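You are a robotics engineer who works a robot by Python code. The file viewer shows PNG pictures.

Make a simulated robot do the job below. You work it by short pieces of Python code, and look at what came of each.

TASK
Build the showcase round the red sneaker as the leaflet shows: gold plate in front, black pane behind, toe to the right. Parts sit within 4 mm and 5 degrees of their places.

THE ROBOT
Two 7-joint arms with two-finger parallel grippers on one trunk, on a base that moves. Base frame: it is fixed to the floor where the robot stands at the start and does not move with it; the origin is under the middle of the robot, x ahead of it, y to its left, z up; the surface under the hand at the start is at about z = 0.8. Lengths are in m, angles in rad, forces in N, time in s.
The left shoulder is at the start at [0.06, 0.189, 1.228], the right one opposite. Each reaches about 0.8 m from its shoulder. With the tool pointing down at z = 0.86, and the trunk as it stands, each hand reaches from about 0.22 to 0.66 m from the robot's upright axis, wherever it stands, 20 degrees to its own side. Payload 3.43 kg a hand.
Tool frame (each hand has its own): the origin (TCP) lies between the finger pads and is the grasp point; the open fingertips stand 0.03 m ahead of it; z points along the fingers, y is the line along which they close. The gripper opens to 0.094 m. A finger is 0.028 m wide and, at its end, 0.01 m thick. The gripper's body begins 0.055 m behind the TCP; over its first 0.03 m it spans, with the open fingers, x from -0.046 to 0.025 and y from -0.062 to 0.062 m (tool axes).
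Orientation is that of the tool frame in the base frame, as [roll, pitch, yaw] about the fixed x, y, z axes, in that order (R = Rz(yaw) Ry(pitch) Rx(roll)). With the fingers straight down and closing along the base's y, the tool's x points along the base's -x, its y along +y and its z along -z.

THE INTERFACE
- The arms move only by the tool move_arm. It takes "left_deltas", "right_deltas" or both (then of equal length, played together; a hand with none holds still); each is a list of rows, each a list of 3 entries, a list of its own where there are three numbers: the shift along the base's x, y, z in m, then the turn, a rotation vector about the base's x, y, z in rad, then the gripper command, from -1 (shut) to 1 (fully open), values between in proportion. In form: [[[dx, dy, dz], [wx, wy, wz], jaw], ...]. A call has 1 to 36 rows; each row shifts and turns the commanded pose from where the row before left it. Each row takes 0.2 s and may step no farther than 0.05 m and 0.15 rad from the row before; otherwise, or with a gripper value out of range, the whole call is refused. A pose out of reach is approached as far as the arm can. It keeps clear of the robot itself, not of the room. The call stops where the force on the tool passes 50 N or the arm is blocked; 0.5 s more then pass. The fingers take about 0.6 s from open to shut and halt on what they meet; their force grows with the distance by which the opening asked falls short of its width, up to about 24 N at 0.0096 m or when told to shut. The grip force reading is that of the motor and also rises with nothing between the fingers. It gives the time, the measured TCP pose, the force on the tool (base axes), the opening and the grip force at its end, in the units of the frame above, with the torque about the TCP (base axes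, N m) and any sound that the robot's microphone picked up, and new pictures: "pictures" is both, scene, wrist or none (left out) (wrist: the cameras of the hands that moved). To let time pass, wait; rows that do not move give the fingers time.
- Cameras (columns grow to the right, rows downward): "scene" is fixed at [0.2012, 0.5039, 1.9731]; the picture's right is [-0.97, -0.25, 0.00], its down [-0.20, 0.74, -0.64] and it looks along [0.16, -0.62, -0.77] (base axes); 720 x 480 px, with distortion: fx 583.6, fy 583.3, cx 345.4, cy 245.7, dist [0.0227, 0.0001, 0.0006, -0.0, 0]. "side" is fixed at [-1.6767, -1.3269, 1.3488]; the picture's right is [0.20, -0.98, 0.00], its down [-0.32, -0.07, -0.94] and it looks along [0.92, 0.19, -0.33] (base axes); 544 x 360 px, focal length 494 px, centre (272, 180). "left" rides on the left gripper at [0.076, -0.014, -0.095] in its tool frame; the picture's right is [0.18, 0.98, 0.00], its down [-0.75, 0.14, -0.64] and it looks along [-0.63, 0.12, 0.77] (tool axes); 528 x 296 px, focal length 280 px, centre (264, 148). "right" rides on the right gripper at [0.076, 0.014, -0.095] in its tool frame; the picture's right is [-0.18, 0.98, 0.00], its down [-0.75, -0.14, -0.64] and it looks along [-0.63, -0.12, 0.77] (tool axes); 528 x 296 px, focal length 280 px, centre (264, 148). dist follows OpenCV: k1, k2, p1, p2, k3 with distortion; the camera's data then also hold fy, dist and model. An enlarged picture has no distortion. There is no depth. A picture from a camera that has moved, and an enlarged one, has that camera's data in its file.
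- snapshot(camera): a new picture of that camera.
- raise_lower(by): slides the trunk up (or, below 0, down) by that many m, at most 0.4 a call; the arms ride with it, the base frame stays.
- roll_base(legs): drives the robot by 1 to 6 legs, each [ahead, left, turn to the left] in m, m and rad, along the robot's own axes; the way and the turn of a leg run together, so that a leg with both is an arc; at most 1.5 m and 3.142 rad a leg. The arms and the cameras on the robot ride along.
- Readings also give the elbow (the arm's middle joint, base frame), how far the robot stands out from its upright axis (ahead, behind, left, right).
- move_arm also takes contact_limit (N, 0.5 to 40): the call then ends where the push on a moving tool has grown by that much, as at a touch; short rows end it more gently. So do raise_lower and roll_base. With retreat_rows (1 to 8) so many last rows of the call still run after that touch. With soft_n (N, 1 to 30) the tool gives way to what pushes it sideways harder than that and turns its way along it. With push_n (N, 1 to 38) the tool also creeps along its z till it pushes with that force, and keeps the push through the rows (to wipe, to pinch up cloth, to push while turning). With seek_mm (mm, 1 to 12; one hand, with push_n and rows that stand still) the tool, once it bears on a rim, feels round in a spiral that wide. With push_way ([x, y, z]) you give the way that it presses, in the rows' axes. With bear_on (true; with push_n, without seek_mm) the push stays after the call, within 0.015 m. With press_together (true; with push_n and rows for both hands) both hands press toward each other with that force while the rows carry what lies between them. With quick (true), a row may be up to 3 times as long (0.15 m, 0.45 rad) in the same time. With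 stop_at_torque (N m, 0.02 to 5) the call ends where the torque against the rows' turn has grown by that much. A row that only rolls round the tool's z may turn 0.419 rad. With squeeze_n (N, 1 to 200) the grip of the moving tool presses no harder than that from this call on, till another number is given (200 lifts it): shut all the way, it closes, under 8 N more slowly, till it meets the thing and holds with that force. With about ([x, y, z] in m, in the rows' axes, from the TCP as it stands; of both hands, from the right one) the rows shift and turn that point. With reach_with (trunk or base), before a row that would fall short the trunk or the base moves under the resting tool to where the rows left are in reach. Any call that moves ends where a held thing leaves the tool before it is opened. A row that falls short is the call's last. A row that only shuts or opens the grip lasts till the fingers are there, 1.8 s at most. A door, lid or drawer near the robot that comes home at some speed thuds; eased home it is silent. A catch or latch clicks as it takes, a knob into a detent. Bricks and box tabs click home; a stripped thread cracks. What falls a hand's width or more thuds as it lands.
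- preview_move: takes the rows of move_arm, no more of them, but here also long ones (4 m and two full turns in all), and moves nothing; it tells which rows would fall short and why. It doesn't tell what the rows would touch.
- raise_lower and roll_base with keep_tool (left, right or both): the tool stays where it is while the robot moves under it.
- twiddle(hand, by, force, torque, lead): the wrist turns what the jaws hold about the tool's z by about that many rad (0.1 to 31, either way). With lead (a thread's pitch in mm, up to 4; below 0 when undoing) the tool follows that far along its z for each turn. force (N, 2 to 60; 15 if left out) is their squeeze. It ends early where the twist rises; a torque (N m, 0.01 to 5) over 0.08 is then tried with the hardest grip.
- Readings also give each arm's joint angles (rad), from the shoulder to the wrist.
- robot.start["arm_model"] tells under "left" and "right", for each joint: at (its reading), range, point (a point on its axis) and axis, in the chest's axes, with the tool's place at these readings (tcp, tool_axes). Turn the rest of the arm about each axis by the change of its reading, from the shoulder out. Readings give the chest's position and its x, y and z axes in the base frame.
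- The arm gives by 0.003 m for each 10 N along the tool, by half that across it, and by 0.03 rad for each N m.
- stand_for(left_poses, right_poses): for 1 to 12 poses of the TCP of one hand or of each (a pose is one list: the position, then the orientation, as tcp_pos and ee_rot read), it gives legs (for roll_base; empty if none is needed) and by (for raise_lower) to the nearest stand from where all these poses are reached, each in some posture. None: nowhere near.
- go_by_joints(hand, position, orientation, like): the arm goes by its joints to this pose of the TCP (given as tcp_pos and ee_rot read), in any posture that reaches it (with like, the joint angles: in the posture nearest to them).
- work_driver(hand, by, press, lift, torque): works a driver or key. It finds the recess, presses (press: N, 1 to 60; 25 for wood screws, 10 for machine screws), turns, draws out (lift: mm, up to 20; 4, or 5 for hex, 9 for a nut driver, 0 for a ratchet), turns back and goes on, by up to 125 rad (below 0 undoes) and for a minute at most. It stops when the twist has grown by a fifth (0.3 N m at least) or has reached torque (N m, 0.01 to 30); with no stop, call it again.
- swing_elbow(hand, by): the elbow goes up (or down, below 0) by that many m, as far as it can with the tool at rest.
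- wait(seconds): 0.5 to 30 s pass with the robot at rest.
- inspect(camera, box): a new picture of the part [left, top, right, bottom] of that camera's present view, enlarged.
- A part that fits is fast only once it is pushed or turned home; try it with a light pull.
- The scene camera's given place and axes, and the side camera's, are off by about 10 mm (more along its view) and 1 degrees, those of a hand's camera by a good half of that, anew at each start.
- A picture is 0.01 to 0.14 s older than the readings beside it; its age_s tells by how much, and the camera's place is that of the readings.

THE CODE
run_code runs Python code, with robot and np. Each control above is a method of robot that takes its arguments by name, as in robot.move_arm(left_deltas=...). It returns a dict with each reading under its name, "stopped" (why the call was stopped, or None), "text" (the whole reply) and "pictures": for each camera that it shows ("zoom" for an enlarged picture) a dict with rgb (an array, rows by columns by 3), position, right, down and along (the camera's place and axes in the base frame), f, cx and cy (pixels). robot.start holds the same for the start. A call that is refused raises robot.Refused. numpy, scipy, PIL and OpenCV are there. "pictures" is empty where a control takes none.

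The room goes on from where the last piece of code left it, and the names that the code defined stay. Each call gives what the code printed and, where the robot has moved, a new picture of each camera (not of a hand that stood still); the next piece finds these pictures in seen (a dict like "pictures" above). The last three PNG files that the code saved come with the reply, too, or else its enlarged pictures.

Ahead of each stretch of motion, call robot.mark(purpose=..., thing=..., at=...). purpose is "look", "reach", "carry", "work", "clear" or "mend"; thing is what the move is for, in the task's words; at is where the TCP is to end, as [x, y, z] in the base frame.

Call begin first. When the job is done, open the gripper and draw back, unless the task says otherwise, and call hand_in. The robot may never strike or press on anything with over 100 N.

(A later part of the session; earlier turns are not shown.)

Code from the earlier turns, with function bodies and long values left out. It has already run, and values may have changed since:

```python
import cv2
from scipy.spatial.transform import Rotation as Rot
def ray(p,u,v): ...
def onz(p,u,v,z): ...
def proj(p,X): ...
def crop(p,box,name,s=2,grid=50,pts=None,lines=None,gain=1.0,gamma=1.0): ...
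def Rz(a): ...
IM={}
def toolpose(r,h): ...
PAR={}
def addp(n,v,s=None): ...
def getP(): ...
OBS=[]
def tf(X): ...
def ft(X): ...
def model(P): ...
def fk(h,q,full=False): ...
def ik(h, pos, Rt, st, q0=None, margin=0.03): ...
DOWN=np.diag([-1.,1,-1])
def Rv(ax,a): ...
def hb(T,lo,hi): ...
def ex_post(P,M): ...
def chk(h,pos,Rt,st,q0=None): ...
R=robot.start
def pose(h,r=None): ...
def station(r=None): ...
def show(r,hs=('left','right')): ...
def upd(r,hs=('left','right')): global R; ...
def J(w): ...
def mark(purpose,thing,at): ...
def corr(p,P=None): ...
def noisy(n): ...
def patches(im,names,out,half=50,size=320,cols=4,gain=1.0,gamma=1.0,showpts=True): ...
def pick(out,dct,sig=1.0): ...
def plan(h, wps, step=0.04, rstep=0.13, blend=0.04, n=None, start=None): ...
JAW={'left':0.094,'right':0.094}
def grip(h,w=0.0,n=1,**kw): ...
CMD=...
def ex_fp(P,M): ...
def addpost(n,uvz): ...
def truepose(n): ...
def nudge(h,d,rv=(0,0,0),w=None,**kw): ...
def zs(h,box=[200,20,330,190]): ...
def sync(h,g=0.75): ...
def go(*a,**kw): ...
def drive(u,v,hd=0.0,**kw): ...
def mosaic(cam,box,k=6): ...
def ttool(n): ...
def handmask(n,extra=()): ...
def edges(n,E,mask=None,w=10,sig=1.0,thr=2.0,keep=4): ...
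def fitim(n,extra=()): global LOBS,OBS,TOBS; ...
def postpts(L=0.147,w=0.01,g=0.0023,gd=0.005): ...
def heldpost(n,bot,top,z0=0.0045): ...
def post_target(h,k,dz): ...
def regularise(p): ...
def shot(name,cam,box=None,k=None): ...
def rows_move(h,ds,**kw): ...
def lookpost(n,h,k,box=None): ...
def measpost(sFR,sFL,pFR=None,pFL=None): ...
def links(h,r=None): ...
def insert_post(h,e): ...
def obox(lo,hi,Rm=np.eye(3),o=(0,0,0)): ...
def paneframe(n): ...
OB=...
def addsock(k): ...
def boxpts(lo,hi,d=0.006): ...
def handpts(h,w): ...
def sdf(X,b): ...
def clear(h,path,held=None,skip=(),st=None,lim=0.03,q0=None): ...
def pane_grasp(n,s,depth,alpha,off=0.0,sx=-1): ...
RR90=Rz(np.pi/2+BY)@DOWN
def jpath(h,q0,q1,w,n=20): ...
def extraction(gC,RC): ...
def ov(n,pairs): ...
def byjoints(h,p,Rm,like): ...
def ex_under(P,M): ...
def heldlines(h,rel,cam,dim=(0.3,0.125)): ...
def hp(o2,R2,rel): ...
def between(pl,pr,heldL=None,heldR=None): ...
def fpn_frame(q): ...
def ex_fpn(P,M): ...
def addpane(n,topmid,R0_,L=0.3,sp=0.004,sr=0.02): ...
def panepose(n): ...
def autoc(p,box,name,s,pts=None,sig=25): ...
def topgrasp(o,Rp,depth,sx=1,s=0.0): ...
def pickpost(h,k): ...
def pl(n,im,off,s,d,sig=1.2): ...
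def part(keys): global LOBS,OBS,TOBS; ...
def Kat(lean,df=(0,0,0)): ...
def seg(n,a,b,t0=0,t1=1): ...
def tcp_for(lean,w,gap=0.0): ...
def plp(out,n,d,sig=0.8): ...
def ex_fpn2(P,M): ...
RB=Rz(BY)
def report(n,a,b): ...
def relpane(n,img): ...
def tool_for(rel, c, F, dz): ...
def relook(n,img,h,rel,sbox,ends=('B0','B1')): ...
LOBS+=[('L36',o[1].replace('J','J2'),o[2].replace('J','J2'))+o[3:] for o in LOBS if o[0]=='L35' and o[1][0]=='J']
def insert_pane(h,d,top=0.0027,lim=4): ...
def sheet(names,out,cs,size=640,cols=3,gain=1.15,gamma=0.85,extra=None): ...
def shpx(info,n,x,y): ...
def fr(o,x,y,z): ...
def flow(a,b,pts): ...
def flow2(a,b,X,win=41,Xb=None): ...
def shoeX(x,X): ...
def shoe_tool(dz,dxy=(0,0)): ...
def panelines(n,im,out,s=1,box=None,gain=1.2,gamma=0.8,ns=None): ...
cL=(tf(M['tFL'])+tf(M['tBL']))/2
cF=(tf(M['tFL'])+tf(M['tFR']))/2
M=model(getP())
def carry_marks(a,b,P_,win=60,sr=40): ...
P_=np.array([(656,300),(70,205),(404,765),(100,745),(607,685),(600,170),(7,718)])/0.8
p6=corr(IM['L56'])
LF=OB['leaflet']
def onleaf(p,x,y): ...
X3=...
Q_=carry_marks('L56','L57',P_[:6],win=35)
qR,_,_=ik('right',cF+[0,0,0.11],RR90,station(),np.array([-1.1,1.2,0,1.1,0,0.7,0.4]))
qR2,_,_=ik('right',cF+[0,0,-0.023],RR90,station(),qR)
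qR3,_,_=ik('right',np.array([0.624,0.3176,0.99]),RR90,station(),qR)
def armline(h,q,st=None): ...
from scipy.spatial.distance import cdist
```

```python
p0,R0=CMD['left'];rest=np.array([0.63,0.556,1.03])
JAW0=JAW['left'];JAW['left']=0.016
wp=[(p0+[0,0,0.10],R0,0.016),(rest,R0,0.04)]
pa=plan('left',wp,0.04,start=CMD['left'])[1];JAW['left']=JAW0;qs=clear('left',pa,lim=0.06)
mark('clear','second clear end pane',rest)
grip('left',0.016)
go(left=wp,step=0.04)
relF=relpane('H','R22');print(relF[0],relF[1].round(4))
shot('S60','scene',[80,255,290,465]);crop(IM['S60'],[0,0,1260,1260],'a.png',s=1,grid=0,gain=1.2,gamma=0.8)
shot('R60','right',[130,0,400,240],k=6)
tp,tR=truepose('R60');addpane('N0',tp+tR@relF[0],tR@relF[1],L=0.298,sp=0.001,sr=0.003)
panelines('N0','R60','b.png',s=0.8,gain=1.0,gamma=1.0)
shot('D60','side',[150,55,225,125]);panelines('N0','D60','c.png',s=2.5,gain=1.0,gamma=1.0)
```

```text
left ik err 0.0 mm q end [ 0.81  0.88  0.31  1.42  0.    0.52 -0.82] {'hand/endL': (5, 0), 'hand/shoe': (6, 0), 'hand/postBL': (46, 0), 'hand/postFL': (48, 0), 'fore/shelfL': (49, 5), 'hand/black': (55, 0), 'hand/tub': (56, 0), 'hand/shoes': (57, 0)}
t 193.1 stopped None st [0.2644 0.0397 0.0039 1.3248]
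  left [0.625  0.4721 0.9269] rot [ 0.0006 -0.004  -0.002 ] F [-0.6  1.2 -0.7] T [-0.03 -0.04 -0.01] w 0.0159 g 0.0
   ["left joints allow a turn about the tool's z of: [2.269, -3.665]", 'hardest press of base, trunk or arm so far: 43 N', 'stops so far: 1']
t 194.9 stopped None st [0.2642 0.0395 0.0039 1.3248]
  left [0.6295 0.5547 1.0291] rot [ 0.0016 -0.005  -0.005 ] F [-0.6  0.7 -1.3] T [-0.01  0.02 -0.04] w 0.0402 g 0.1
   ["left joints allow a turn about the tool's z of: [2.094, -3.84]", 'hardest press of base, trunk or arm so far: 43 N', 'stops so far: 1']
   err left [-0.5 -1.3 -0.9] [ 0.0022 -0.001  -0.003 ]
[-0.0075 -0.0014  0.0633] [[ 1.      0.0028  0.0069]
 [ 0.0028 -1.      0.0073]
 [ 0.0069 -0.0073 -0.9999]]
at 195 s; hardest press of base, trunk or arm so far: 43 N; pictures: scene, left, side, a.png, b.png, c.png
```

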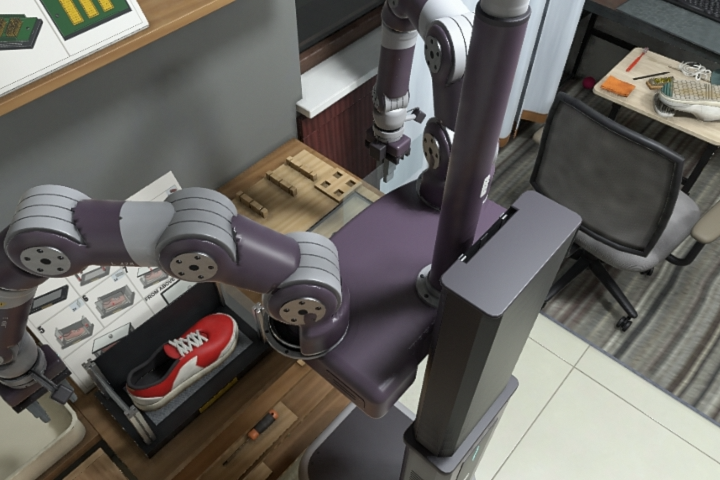

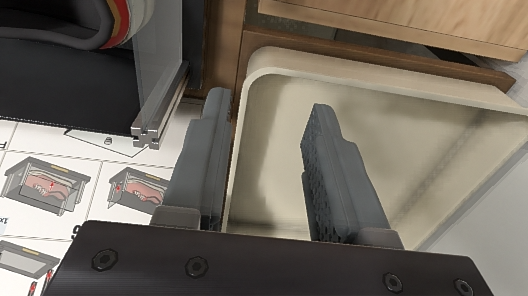

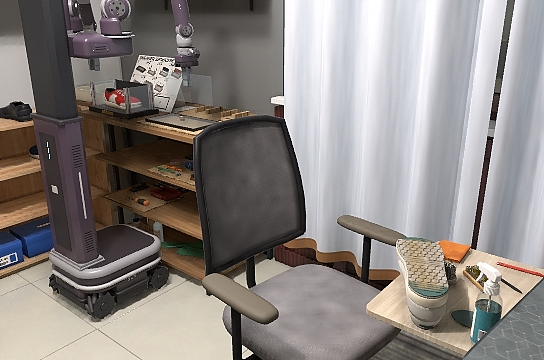

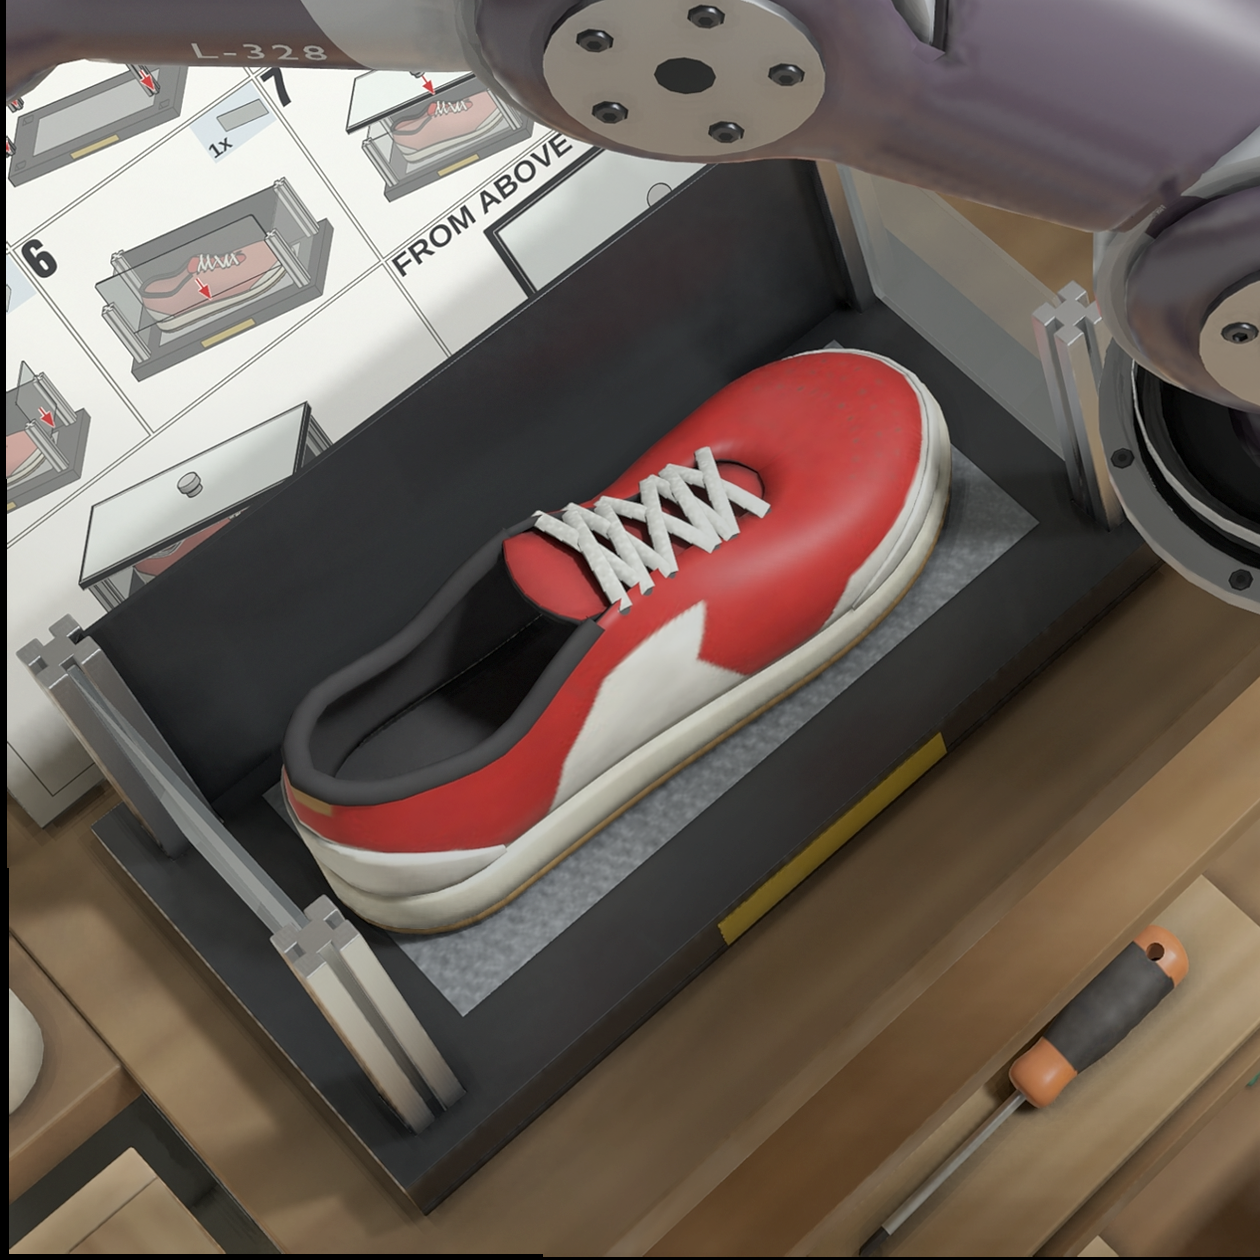

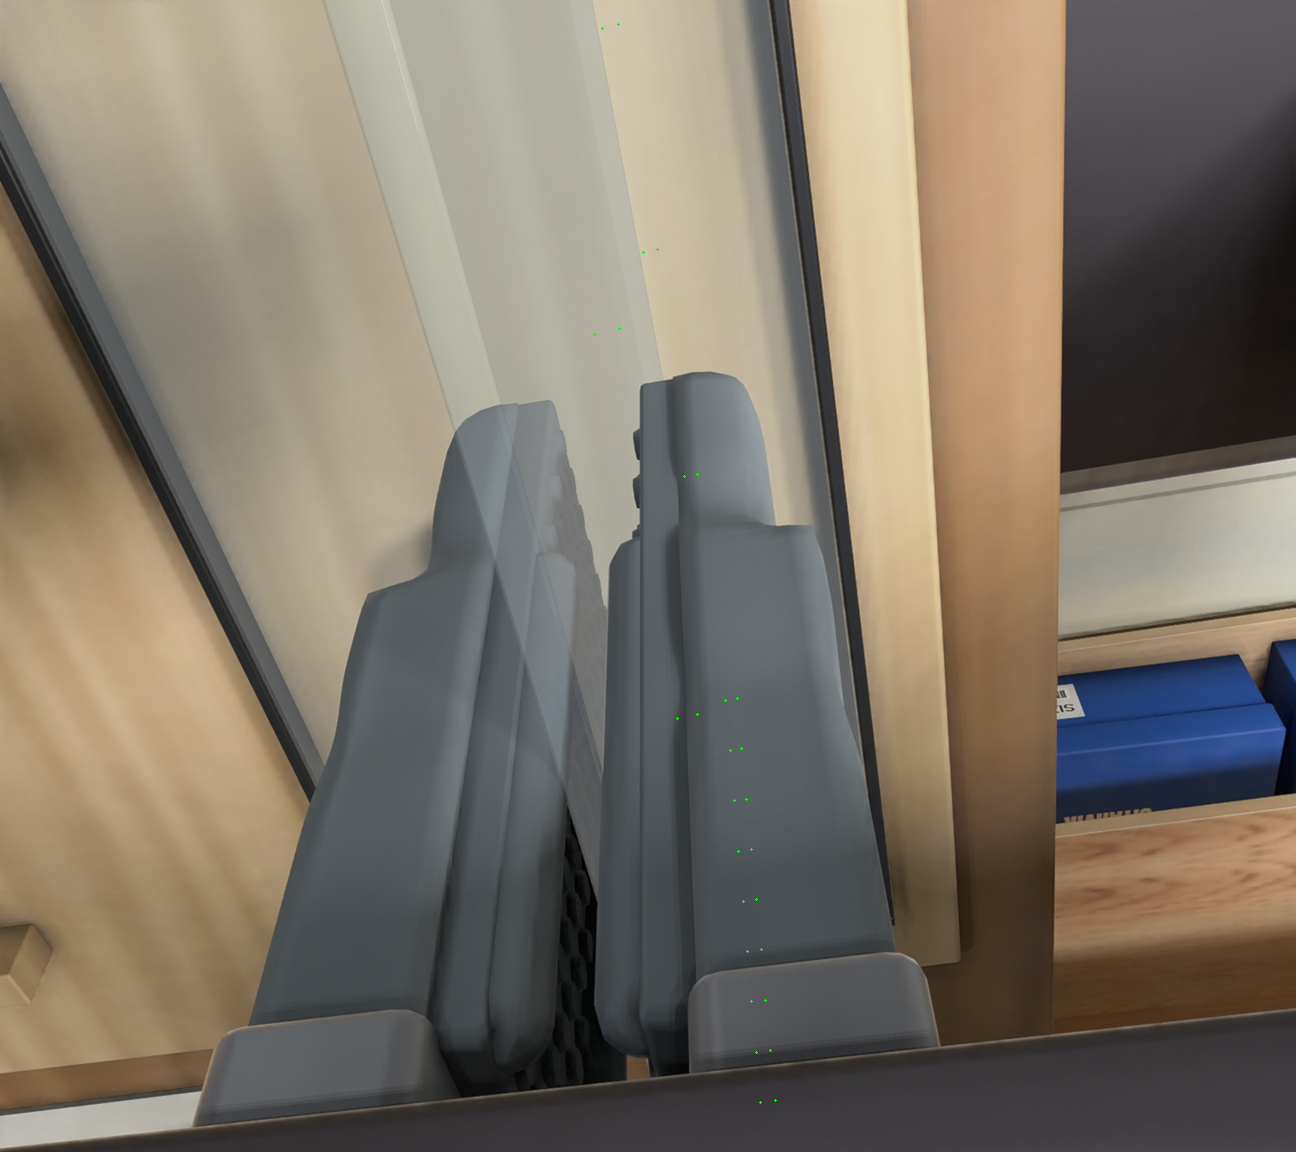

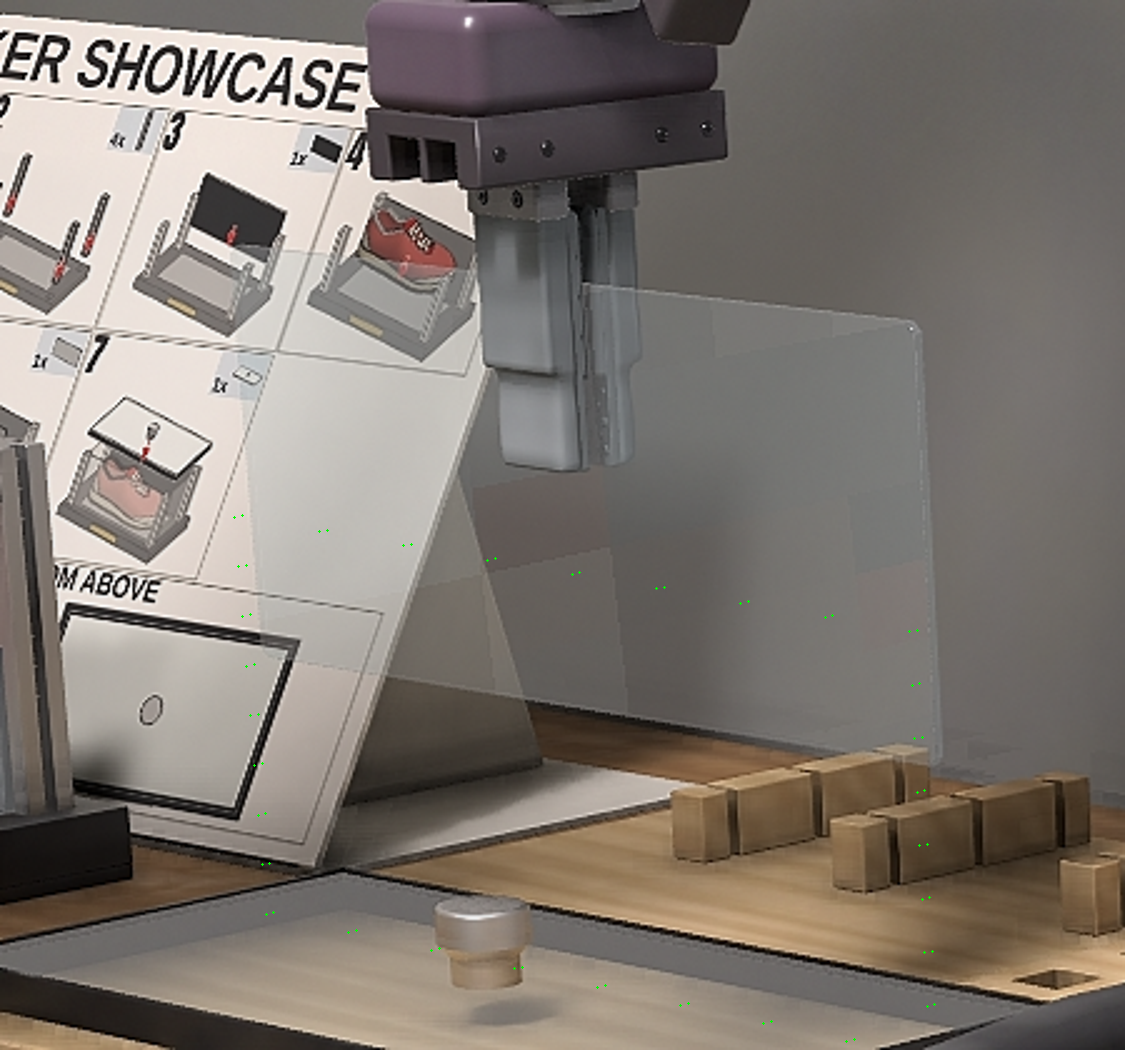

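```python
relF=(np.array([-0.0015,0,-0.022]),np.diag([-1.,1,-1]))
addpane('N0',tp+tR@relF[0],tR@relF[1],L=0.298,sp=0.002,sr=0.01)
pl('N0','R60',(0,0),0.8,{'T0m-T1m':[(324,0),(452,420),(565,780)],'T0p-T1p':[(385,0),(497,400),(600,765)],'B0p-B1p':[(592,0),(628,195),(662,378)]},sig=2.5)
pl('N0','D60',(0,0),2.5,{'T0-T1':[(300,254),(440,269),(640,292),(880,319)],'T0m-B0m':[(921,350),(932,560),(941,740)],'T1p-B1p':[(238,380),(251,500),(262,620)],'B0p-B1p':[(300,663),(420,682),(520,697)]},sig=1)
part(['fpn_N0','n_R60']);relF=relpane('N0','R60');print(relF[0],relF[1].round(4))
c_,F_,_,_=report('N0','FR','FL')
ptF,RtF=tool_for(relF,c_,F_,0.009);print(ptF,Rot.from_matrix(RtF@RR90.T).as_rotvec())
heldF=boxpts((-0.149,-0.0015,-0.125),(0.149,0.0015,0))@relF[1].T+relF[0]
p0,R0=CMD['right']
wp=[((0.575,-0.12,1.09),RtF,None),(ptF+[0.008,-0.05,0.028],RtF,None),(ptF+[0,0,0.02],RtF,None),(ptF,RtF,None)]
pv=go(right=wp,preview=True,step=0.042)
qs=clear('right',pv['right'][1],heldF,lim=0.04);print(np.array(qs).round(2))
AL=armline('left',R['left_joint angles']);print([round(cdist(AL,armline('right',qq)).min(),3) for qq in qs])
```

```text
n_R60 [ 0.0002 -0.0001  0.0003 -0.     -0.0001 -0.0003] +- [0.0005 0.0005 0.0005 0.001  0.001  0.001 ]
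fpn_N0 [ 0.5695 -0.2715  1.0531 -0.0084 -0.0001 -0.0028] +- [0.0005 0.0007 0.0003 0.003  0.0019 0.0021]
rms 1.8824331849120166 []
[ 0.0004 -0.0003 -0.0212] [[-1.     -0.0024 -0.0084]
 [-0.0024  1.      0.    ]
 [ 0.0084  0.     -1.    ]]
span 0.30999298374634376 ends (along, across, up) mm [-740.1  -24.3  -21.3] [-441.1  -23.9  -23.6] turn needed [ 0.0076  0.0031 -0.0013]
[0.5513 0.319  1.0633] [ 0.0084 -0.      0.0023]
16 every row is in reach
right ik err 0.0 mm q end [-1.11  0.96  0.38  0.96  0.01  0.84 -0.45] {'held/postFR': (8, 15), 'held/postFL': (8, 15), 'held/endR': (11, 15), 'held/endL': (11, 15)}
[[ 0.4   0.21  0.98  1.81  0.02  0.14 -1.98]
 [ 0.25  0.13  0.99  1.86  0.03  0.16 -1.84]
 [ 0.1   0.08  0.96  1.91  0.03  0.19 -1.7 ]
 [-0.05  0.06  0.92  1.95  0.04  0.22 -1.55]
 [-0.21  0.05  0.89  1.95  0.04  0.24 -1.39]
 [-0.36  0.07  0.88  1.91  0.03  0.27 -1.23]
 [-0.5   0.11  0.86  1.86  0.03  0.3  -1.09]
 [-0.62  0.17  0.84  1.79  0.02  0.34 -0.96]
 [-0.73  0.23  0.8   1.71  0.02  0.4  -0.85]
 [-0.82  0.31  0.76  1.61  0.02  0.46 -0.76]
 [-0.89  0.4   0.71  1.5   0.01  0.53 -0.68]
 [-0.96  0.5   0.65  1.38  0.01  0.6  -0.61]
 [-1.01  0.62  0.57  1.25  0.01  0.69 -0.55]
 [-1.06  0.76  0.48  1.12  0.01  0.78 -0.5 ]
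 [-1.11  0.91  0.38  0.98  0.01  0.87 -0.45]
 [-1.11  0.96  0.38  0.96  0.01  0.84 -0.45]]
[np.float64(0.378), np.float64(0.378), np.float64(0.378), np.float64(0.378), np.float64(0.378), np.float64(0.374), np.float64(0.343), np.float64(0.314), np.float64(0.286), np.float64(0.258), np.float64(0.232), np.float64(0.208), np.float64(0.185), np.float64(0.163), np.float64(0.145), np.float64(0.146)]
at 195 s; hardest press of base, trunk or arm so far: 43 N; pictures: scene, side
```

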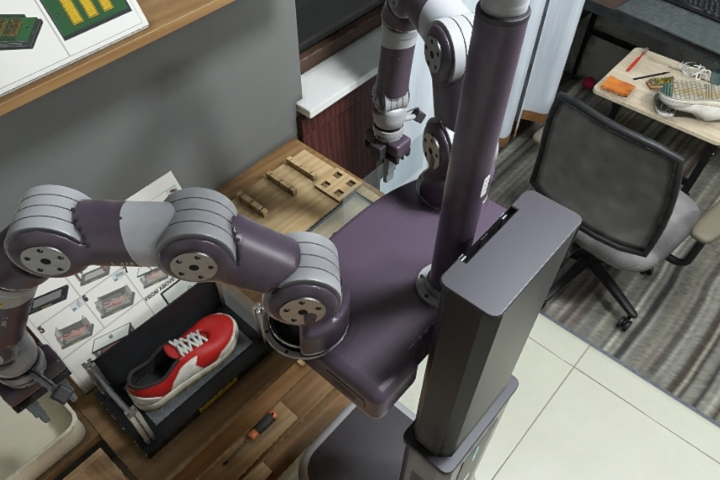

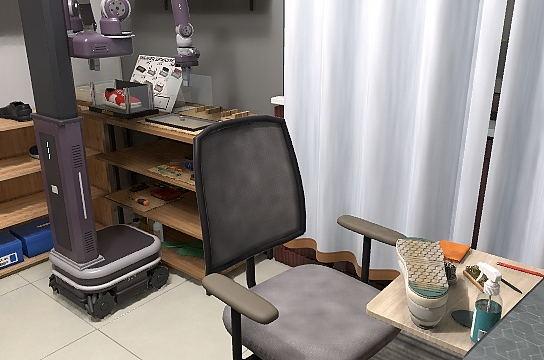

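```python
PAR['plen'][0][0]=0.298;PAR['plen'][1][0]=0.298
wp=[((0.59,-0.12,1.09),RtF,None),(ptF+[0.008,-0.05,0.028],RtF,None),(ptF+[0,0,0.02],RtF,None),(ptF,RtF,None)]
mark('carry','clear front pane',ptF-[0,0,0.135])
go(right=wp,step=0.042)
shot('R61','right',[100,0,440,240],k=6);shot('S61','scene',[95,240,290,440]);shot('D61','side',[85,50,150,120])
tp,tR=truepose('R61');addpane('N1',tp+tR@relF[0],tR@relF[1],L=0.298,sp=0.002,sr=0.004)
report('N1','FR','FL')
panelines('N1','R61','a.png',s=0.7,gain=1.1,gamma=0.8);panelines('N1','S61','b.png',s=1.1,gain=1.2,gamma=0.8);panelines('N1','D61','c.png',s=3,gain=1.1,gamma=0.9)
```

```text
t 198.7 stopped None st [0.2635 0.0429 0.0039 1.3262]
  right [0.5508 0.3203 1.0626] rot [ 0.005  -0.0075  1.5642] F [-0.   0.1 -0.5] T [-0.04  0.03  0.02] w 0.0072 g 23.9
   ["right joints allow a turn about the tool's z of: [3.316, -2.443]", 'hardest press of base, trunk or arm so far: 43 N', 'stops so far: 1']
   err right [-0.6  1.2 -0.7] [-0.0004 -0.0016  0.0007]
span 0.30999298374634376 ends (along, across, up) mm [-147.8    0.6    8.6] [150.2   0.6   8.3] turn needed [ 0.0011  0.0001 -0.0002]
at 199 s; hardest press of base, trunk or arm so far: 43 N; pictures: scene, right, side, a.png, b.png, c.png
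```

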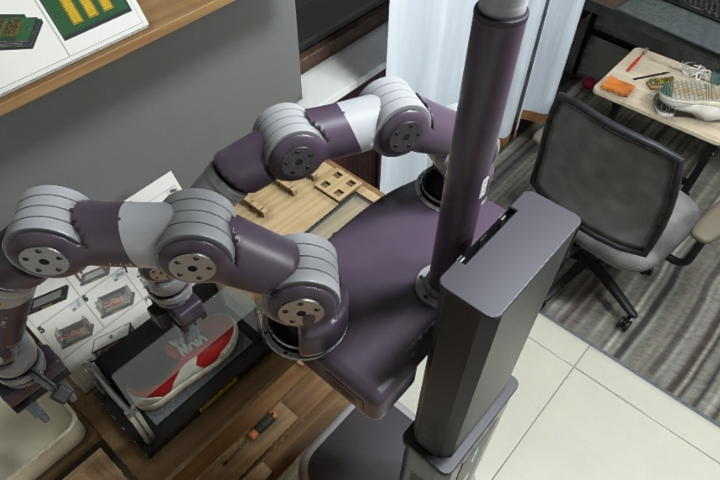

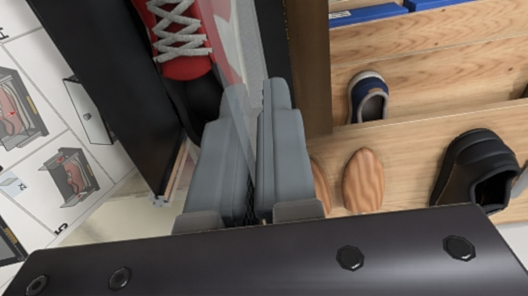

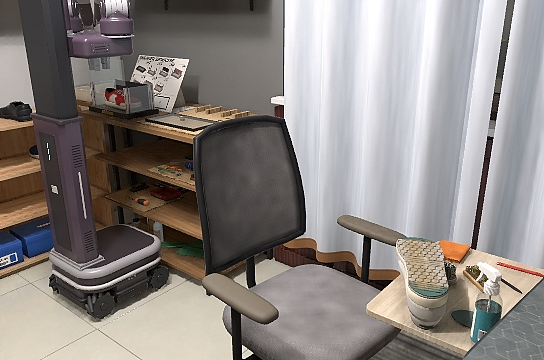

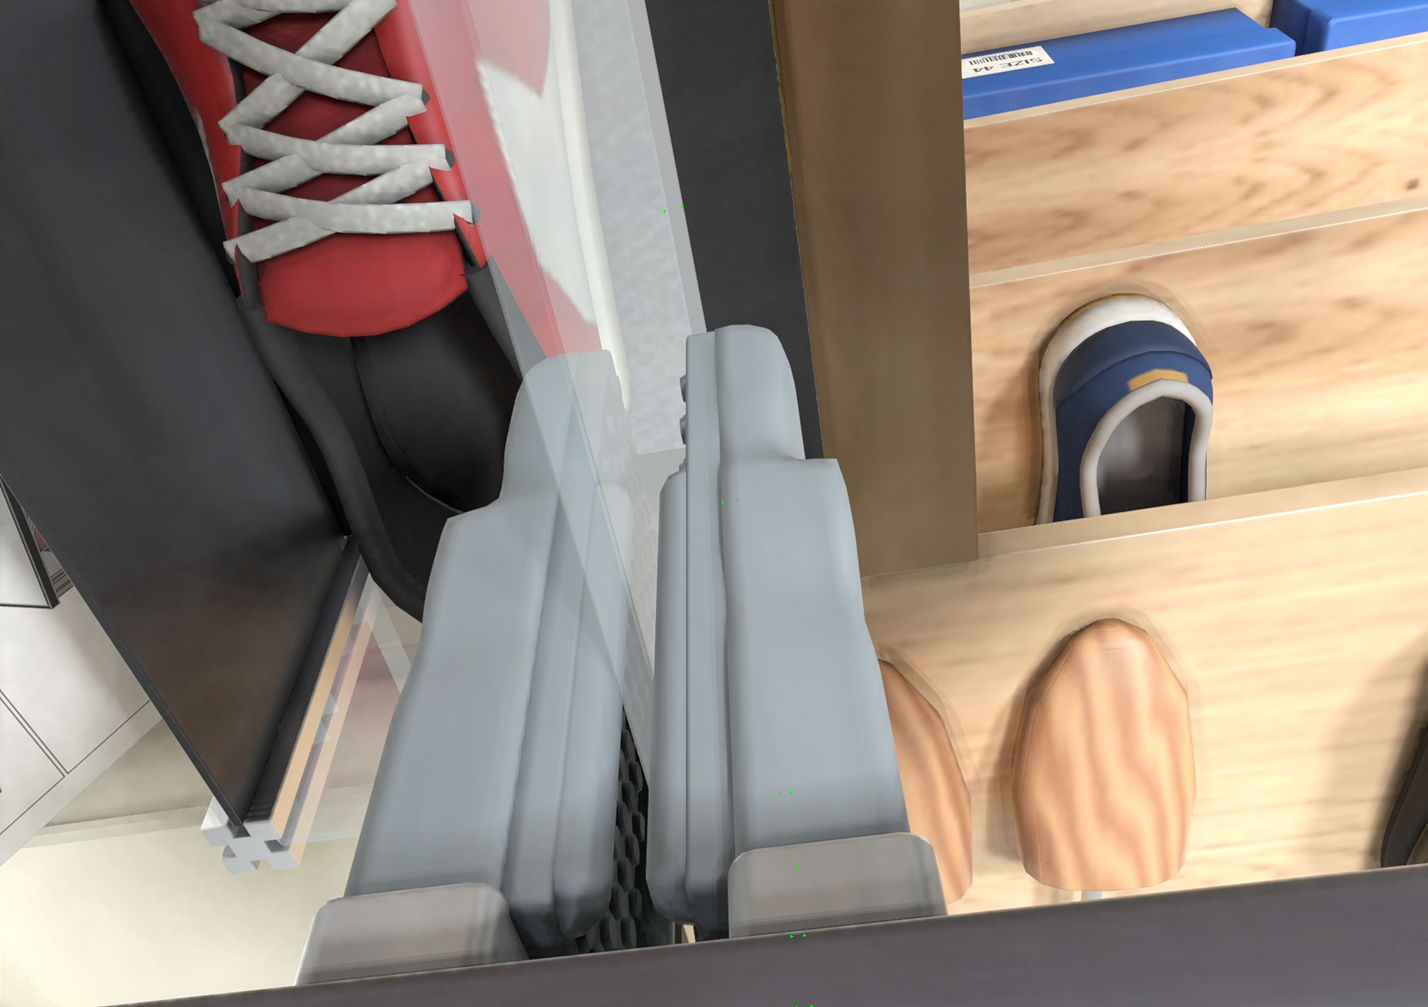

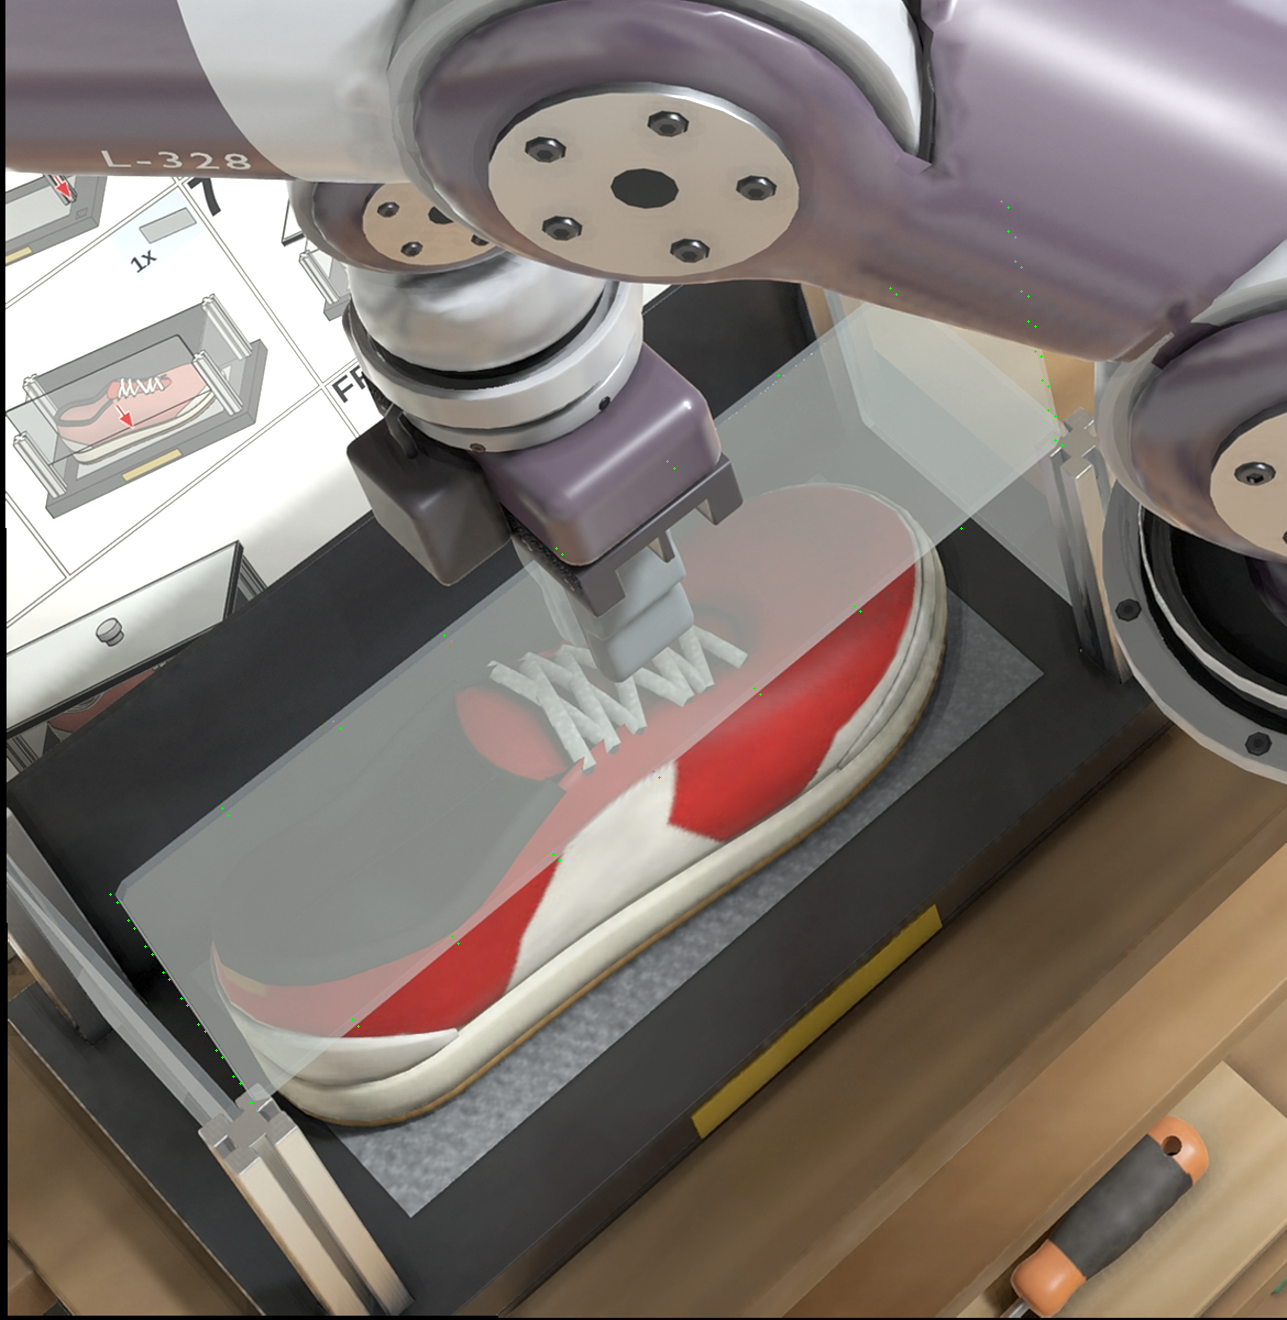

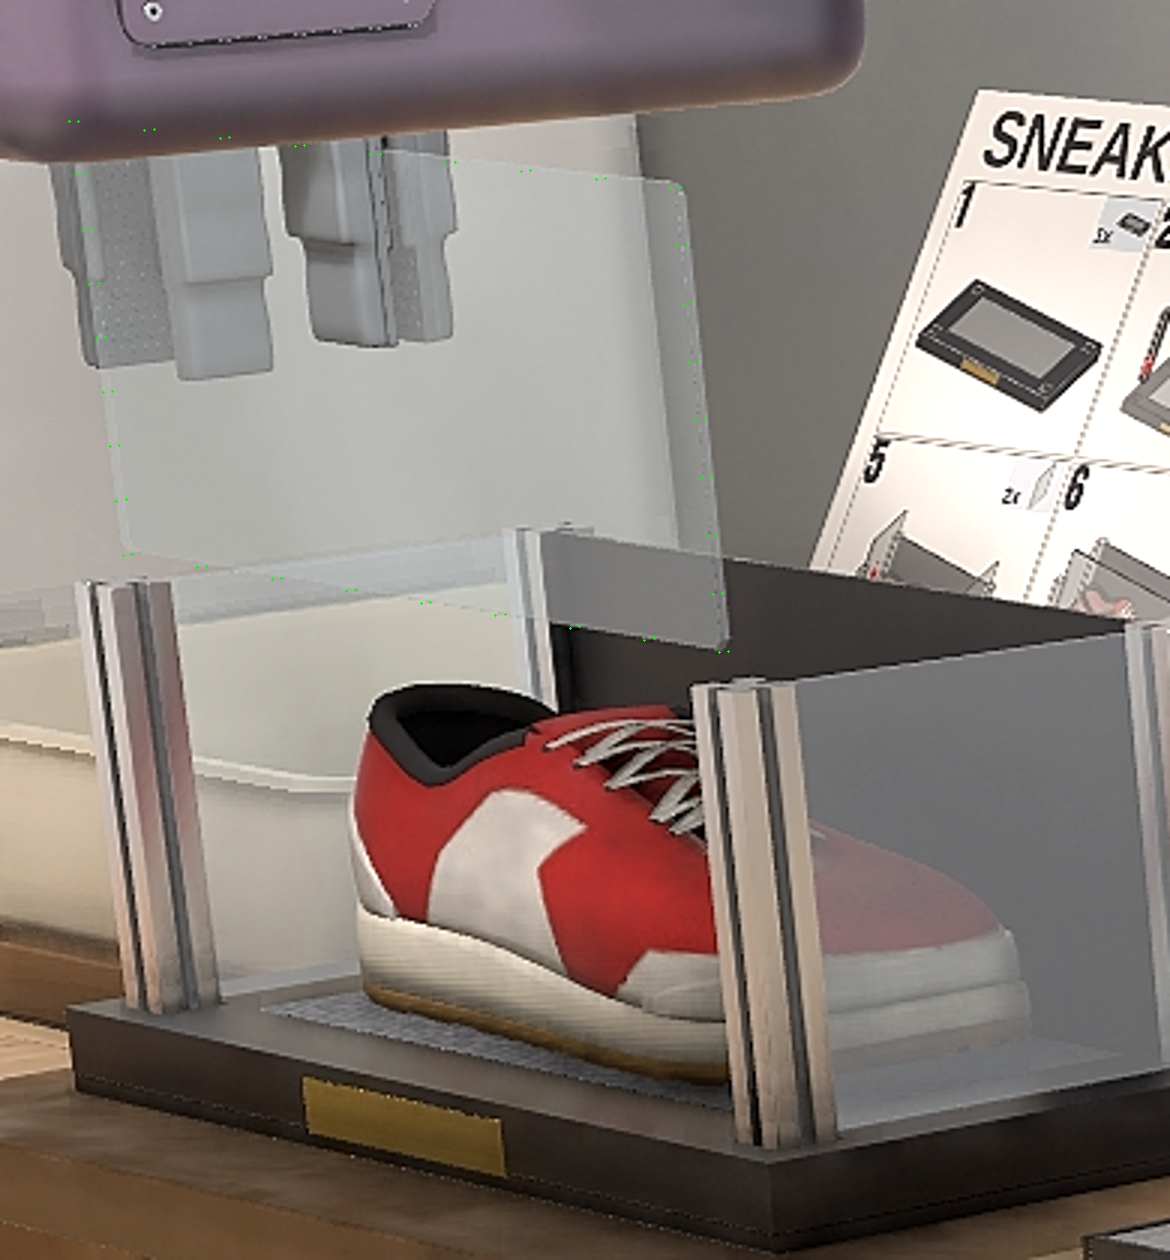

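```python
patches('S61',['N1B0','N1B1','N1T1'],'c1.png',half=50,size=600,cols=3,gain=1.25,gamma=0.9,showpts=False)
patches('D61',['N1B0','N1B1','N1T0'],'c2.png',half=40,size=600,cols=3,gain=1.3,gamma=1.3,showpts=False)
patches('R61',['tBL'],'c3.png',half=100,size=600,cols=1,gain=1.1,gamma=1.0)
```

```text
at 199 s; hardest press of base, trunk or arm so far: 43 N; pictures: c1.png, c2.png, c3.png
```

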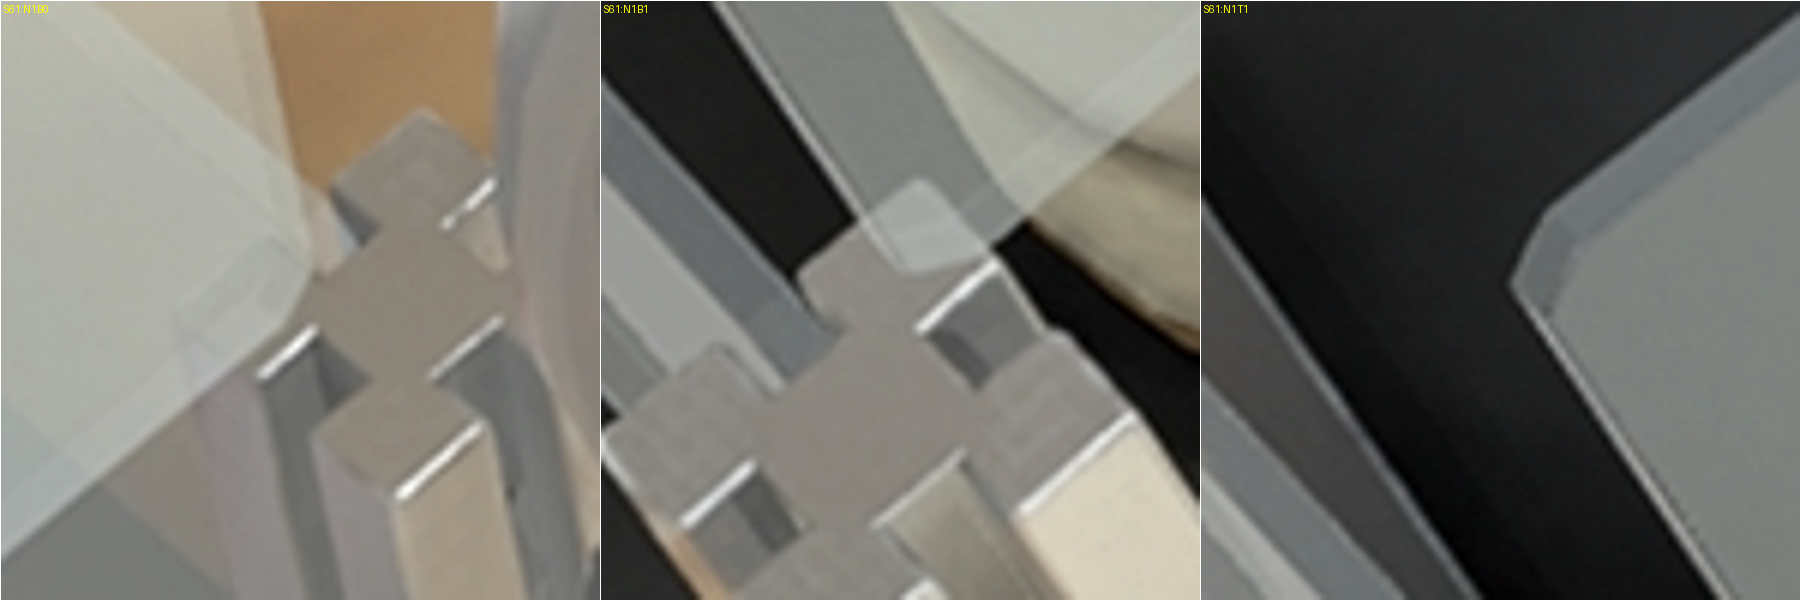

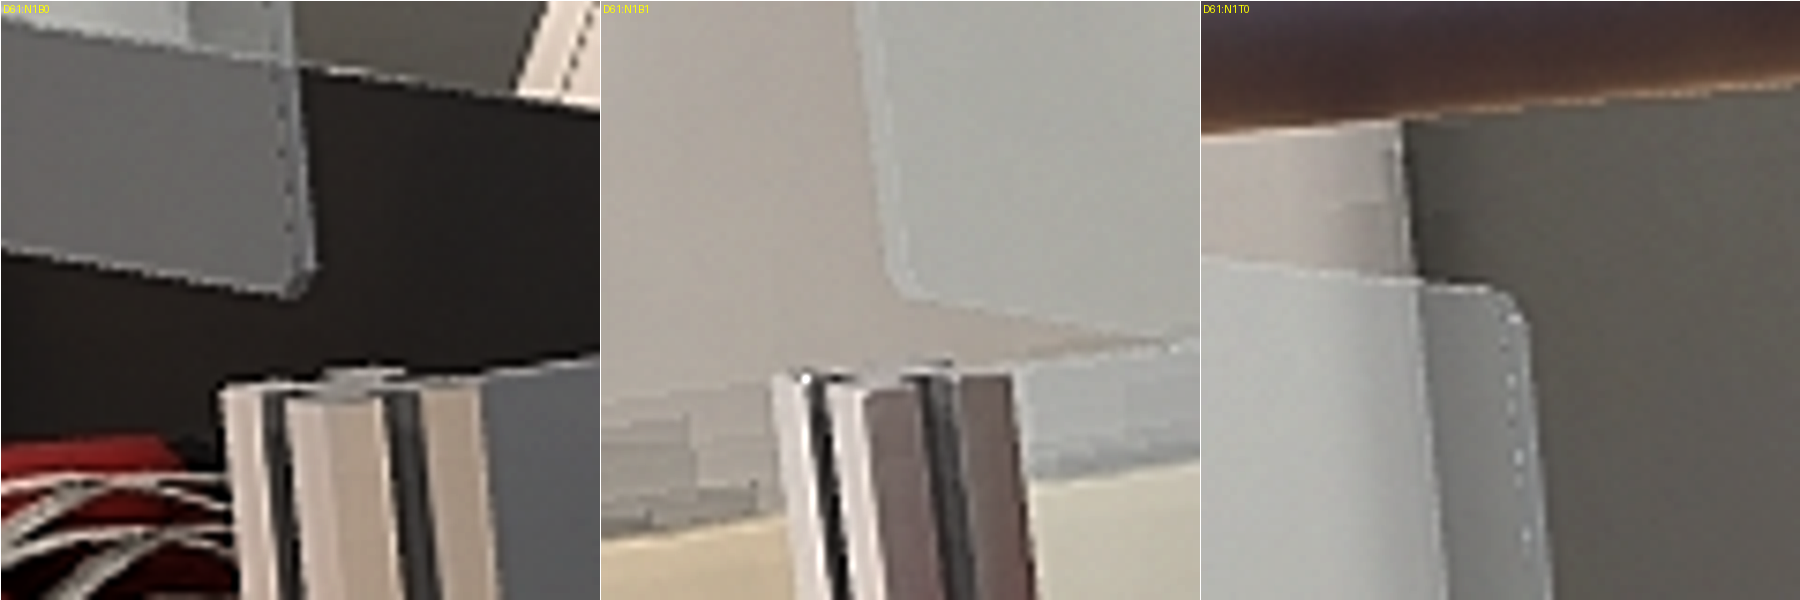

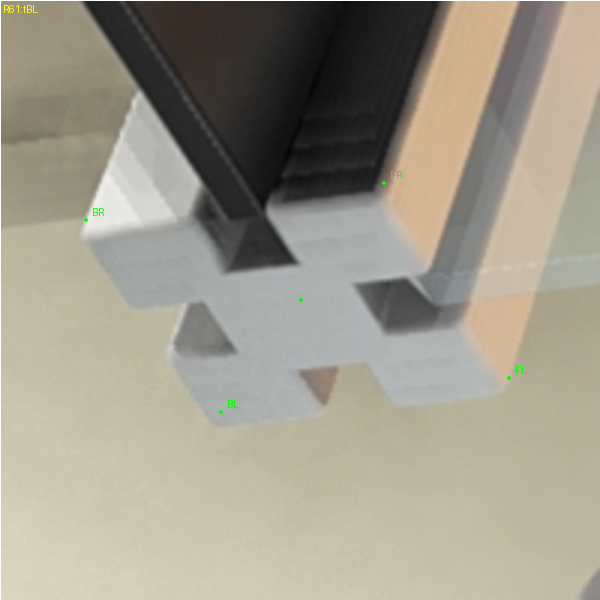

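```python
plp('c1.png','N1',{'B0p-B1p':[(15,543),(150,433),(275,332),(990,250),(1090,168),(1190,87)],'T0p-B0p':[(261,15),(286,140),(309,255)],'T1m-B1m':[(718,15),(800,135),(880,253),(1520,305),(1712,590)],'T0m-T1m':[(1560,200),(1790,15)]},sig=0.5)
pick('c1.png',{'tFRBR':(422,105),'tFRFL':(394,503),'tFLBR':(920,173),'tFLFR':(1136,414)},sig=0.6)
plp('c2.png','N1',{'B0p-B1p':[(15,254),(270,296),(930,302),(1130,337)],'T0m-B0m':[(298,60),(318,260),(1533,330),(1555,580)],'T1p-B1p':[(860,60),(884,260)],'T0m-T1m':[(1220,260),(1480,287)]},sig=0.6)
pick('c3.png',{'tBLBR':(82,233),'tBLBL':(218,428),'tBLFL':(508,392),'tBLFR':(383,196)},sig=2)
pl('N1','R61',(180,0),0.8,{'T0m-T1m':[(324,0),(452,420),(565,780)],'T0p-T1p':[(385,0),(497,400),(600,765)],'B0p-B1p':[(592,0),(628,195),(662,378)]},sig=2.5)
part(['fpn_N1','n_R61']);c_,F_,o_,R_=report('N1','FR','FL')
M=model(getP())
for n_ in('S61','R61'):
    p=corr(IM[n_]);print([(o[1],(proj(p,M[o[1]])[0]-o[2:4]).round(1)) for o in OBS if o[0]==n_])
relFb=relpane('N1','R61');print(relFb[0],relFb[1].round(4))
```

```text
n_R61 [ 0.0007 -0.0004 -0.0001  0.0001  0.004   0.001 ] +- [0.0003 0.0003 0.0004 0.001  0.0012 0.0009]
fpn_N1 [0.5515 0.319  1.0853 0.0017 0.0027 0.0031] +- [0.0002 0.0001 0.0002 0.0009 0.0012 0.0006]
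rms 1.5943317453762362 []
span 0.30999298374634376 ends (along, across, up) mm [-148.3   -0.1    9.7] [149.7   0.9   9.9] turn needed [-0.0006 -0.0026 -0.0033]
[('tFRBR', array([-0. ,  0.3])), ('tFRFL', array([0.2, 0.3])), ('tFLBR', array([-0.8,  0.4])), ('tFLFR', array([-0.1,  0.6]))]
[('tBLBR', array([ 1.2, -0.3])), ('tBLBL', array([ 1., -1.])), ('tBLFL', array([ 0.4, -0.7])), ('tBLFR', array([ 0.6, -0.6]))]
[ 0.0011  0.0001 -0.0227] [[-1.     -0.0003 -0.0049]
 [-0.0003  1.      0.0009]
 [ 0.0049  0.0009 -1.    ]]
at 199 s; hardest press of base, trunk or arm so far: 43 N; pictures: none, as the robot has not moved
```

```python
rows_move('right',[[0.0002,-0.0004,-0.004,0,0,-0.002],[0.0002,-0.0003,-0.003,0,0,-0.001],[0,0,0]])
shot('S62','scene',[95,240,290,440]);shot('D62','side',[85,50,150,120])
addpane('N2',o_+[0.0004,-0.0007,-0.007],Rz(-0.002)@R_,L=0.298,sp=0.001,sr=0.003)
patches('S62',['N2B0','N2B1','N2T1'],'c1.png',half=50,size=600,cols=3,gain=1.25,gamma=0.9,showpts=False)
patches('D62',['N2B0','N2B1','N2T0'],'c2.png',half=40,size=600,cols=3,gain=1.3,gamma=1.3,showpts=False)
```

```text
t 200.0 stopped None st [0.2635 0.0433 0.0039 1.3262]
  right [0.5522 0.3187 1.0561] rot [ 0.0044 -0.0035  1.5622] F [-0.4 -0.2 -1.1] T [ 0.05  0.03 -0.01] w 0.0072 g 24.0
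   ["right joints allow a turn about the tool's z of: [3.316, -2.443]", 'hardest press of base, trunk or arm so far: 43 N', 'stops so far: 1']
at 200 s; hardest press of base, trunk or arm so far: 43 N; pictures: scene, right, side, c1.png, c2.png
```

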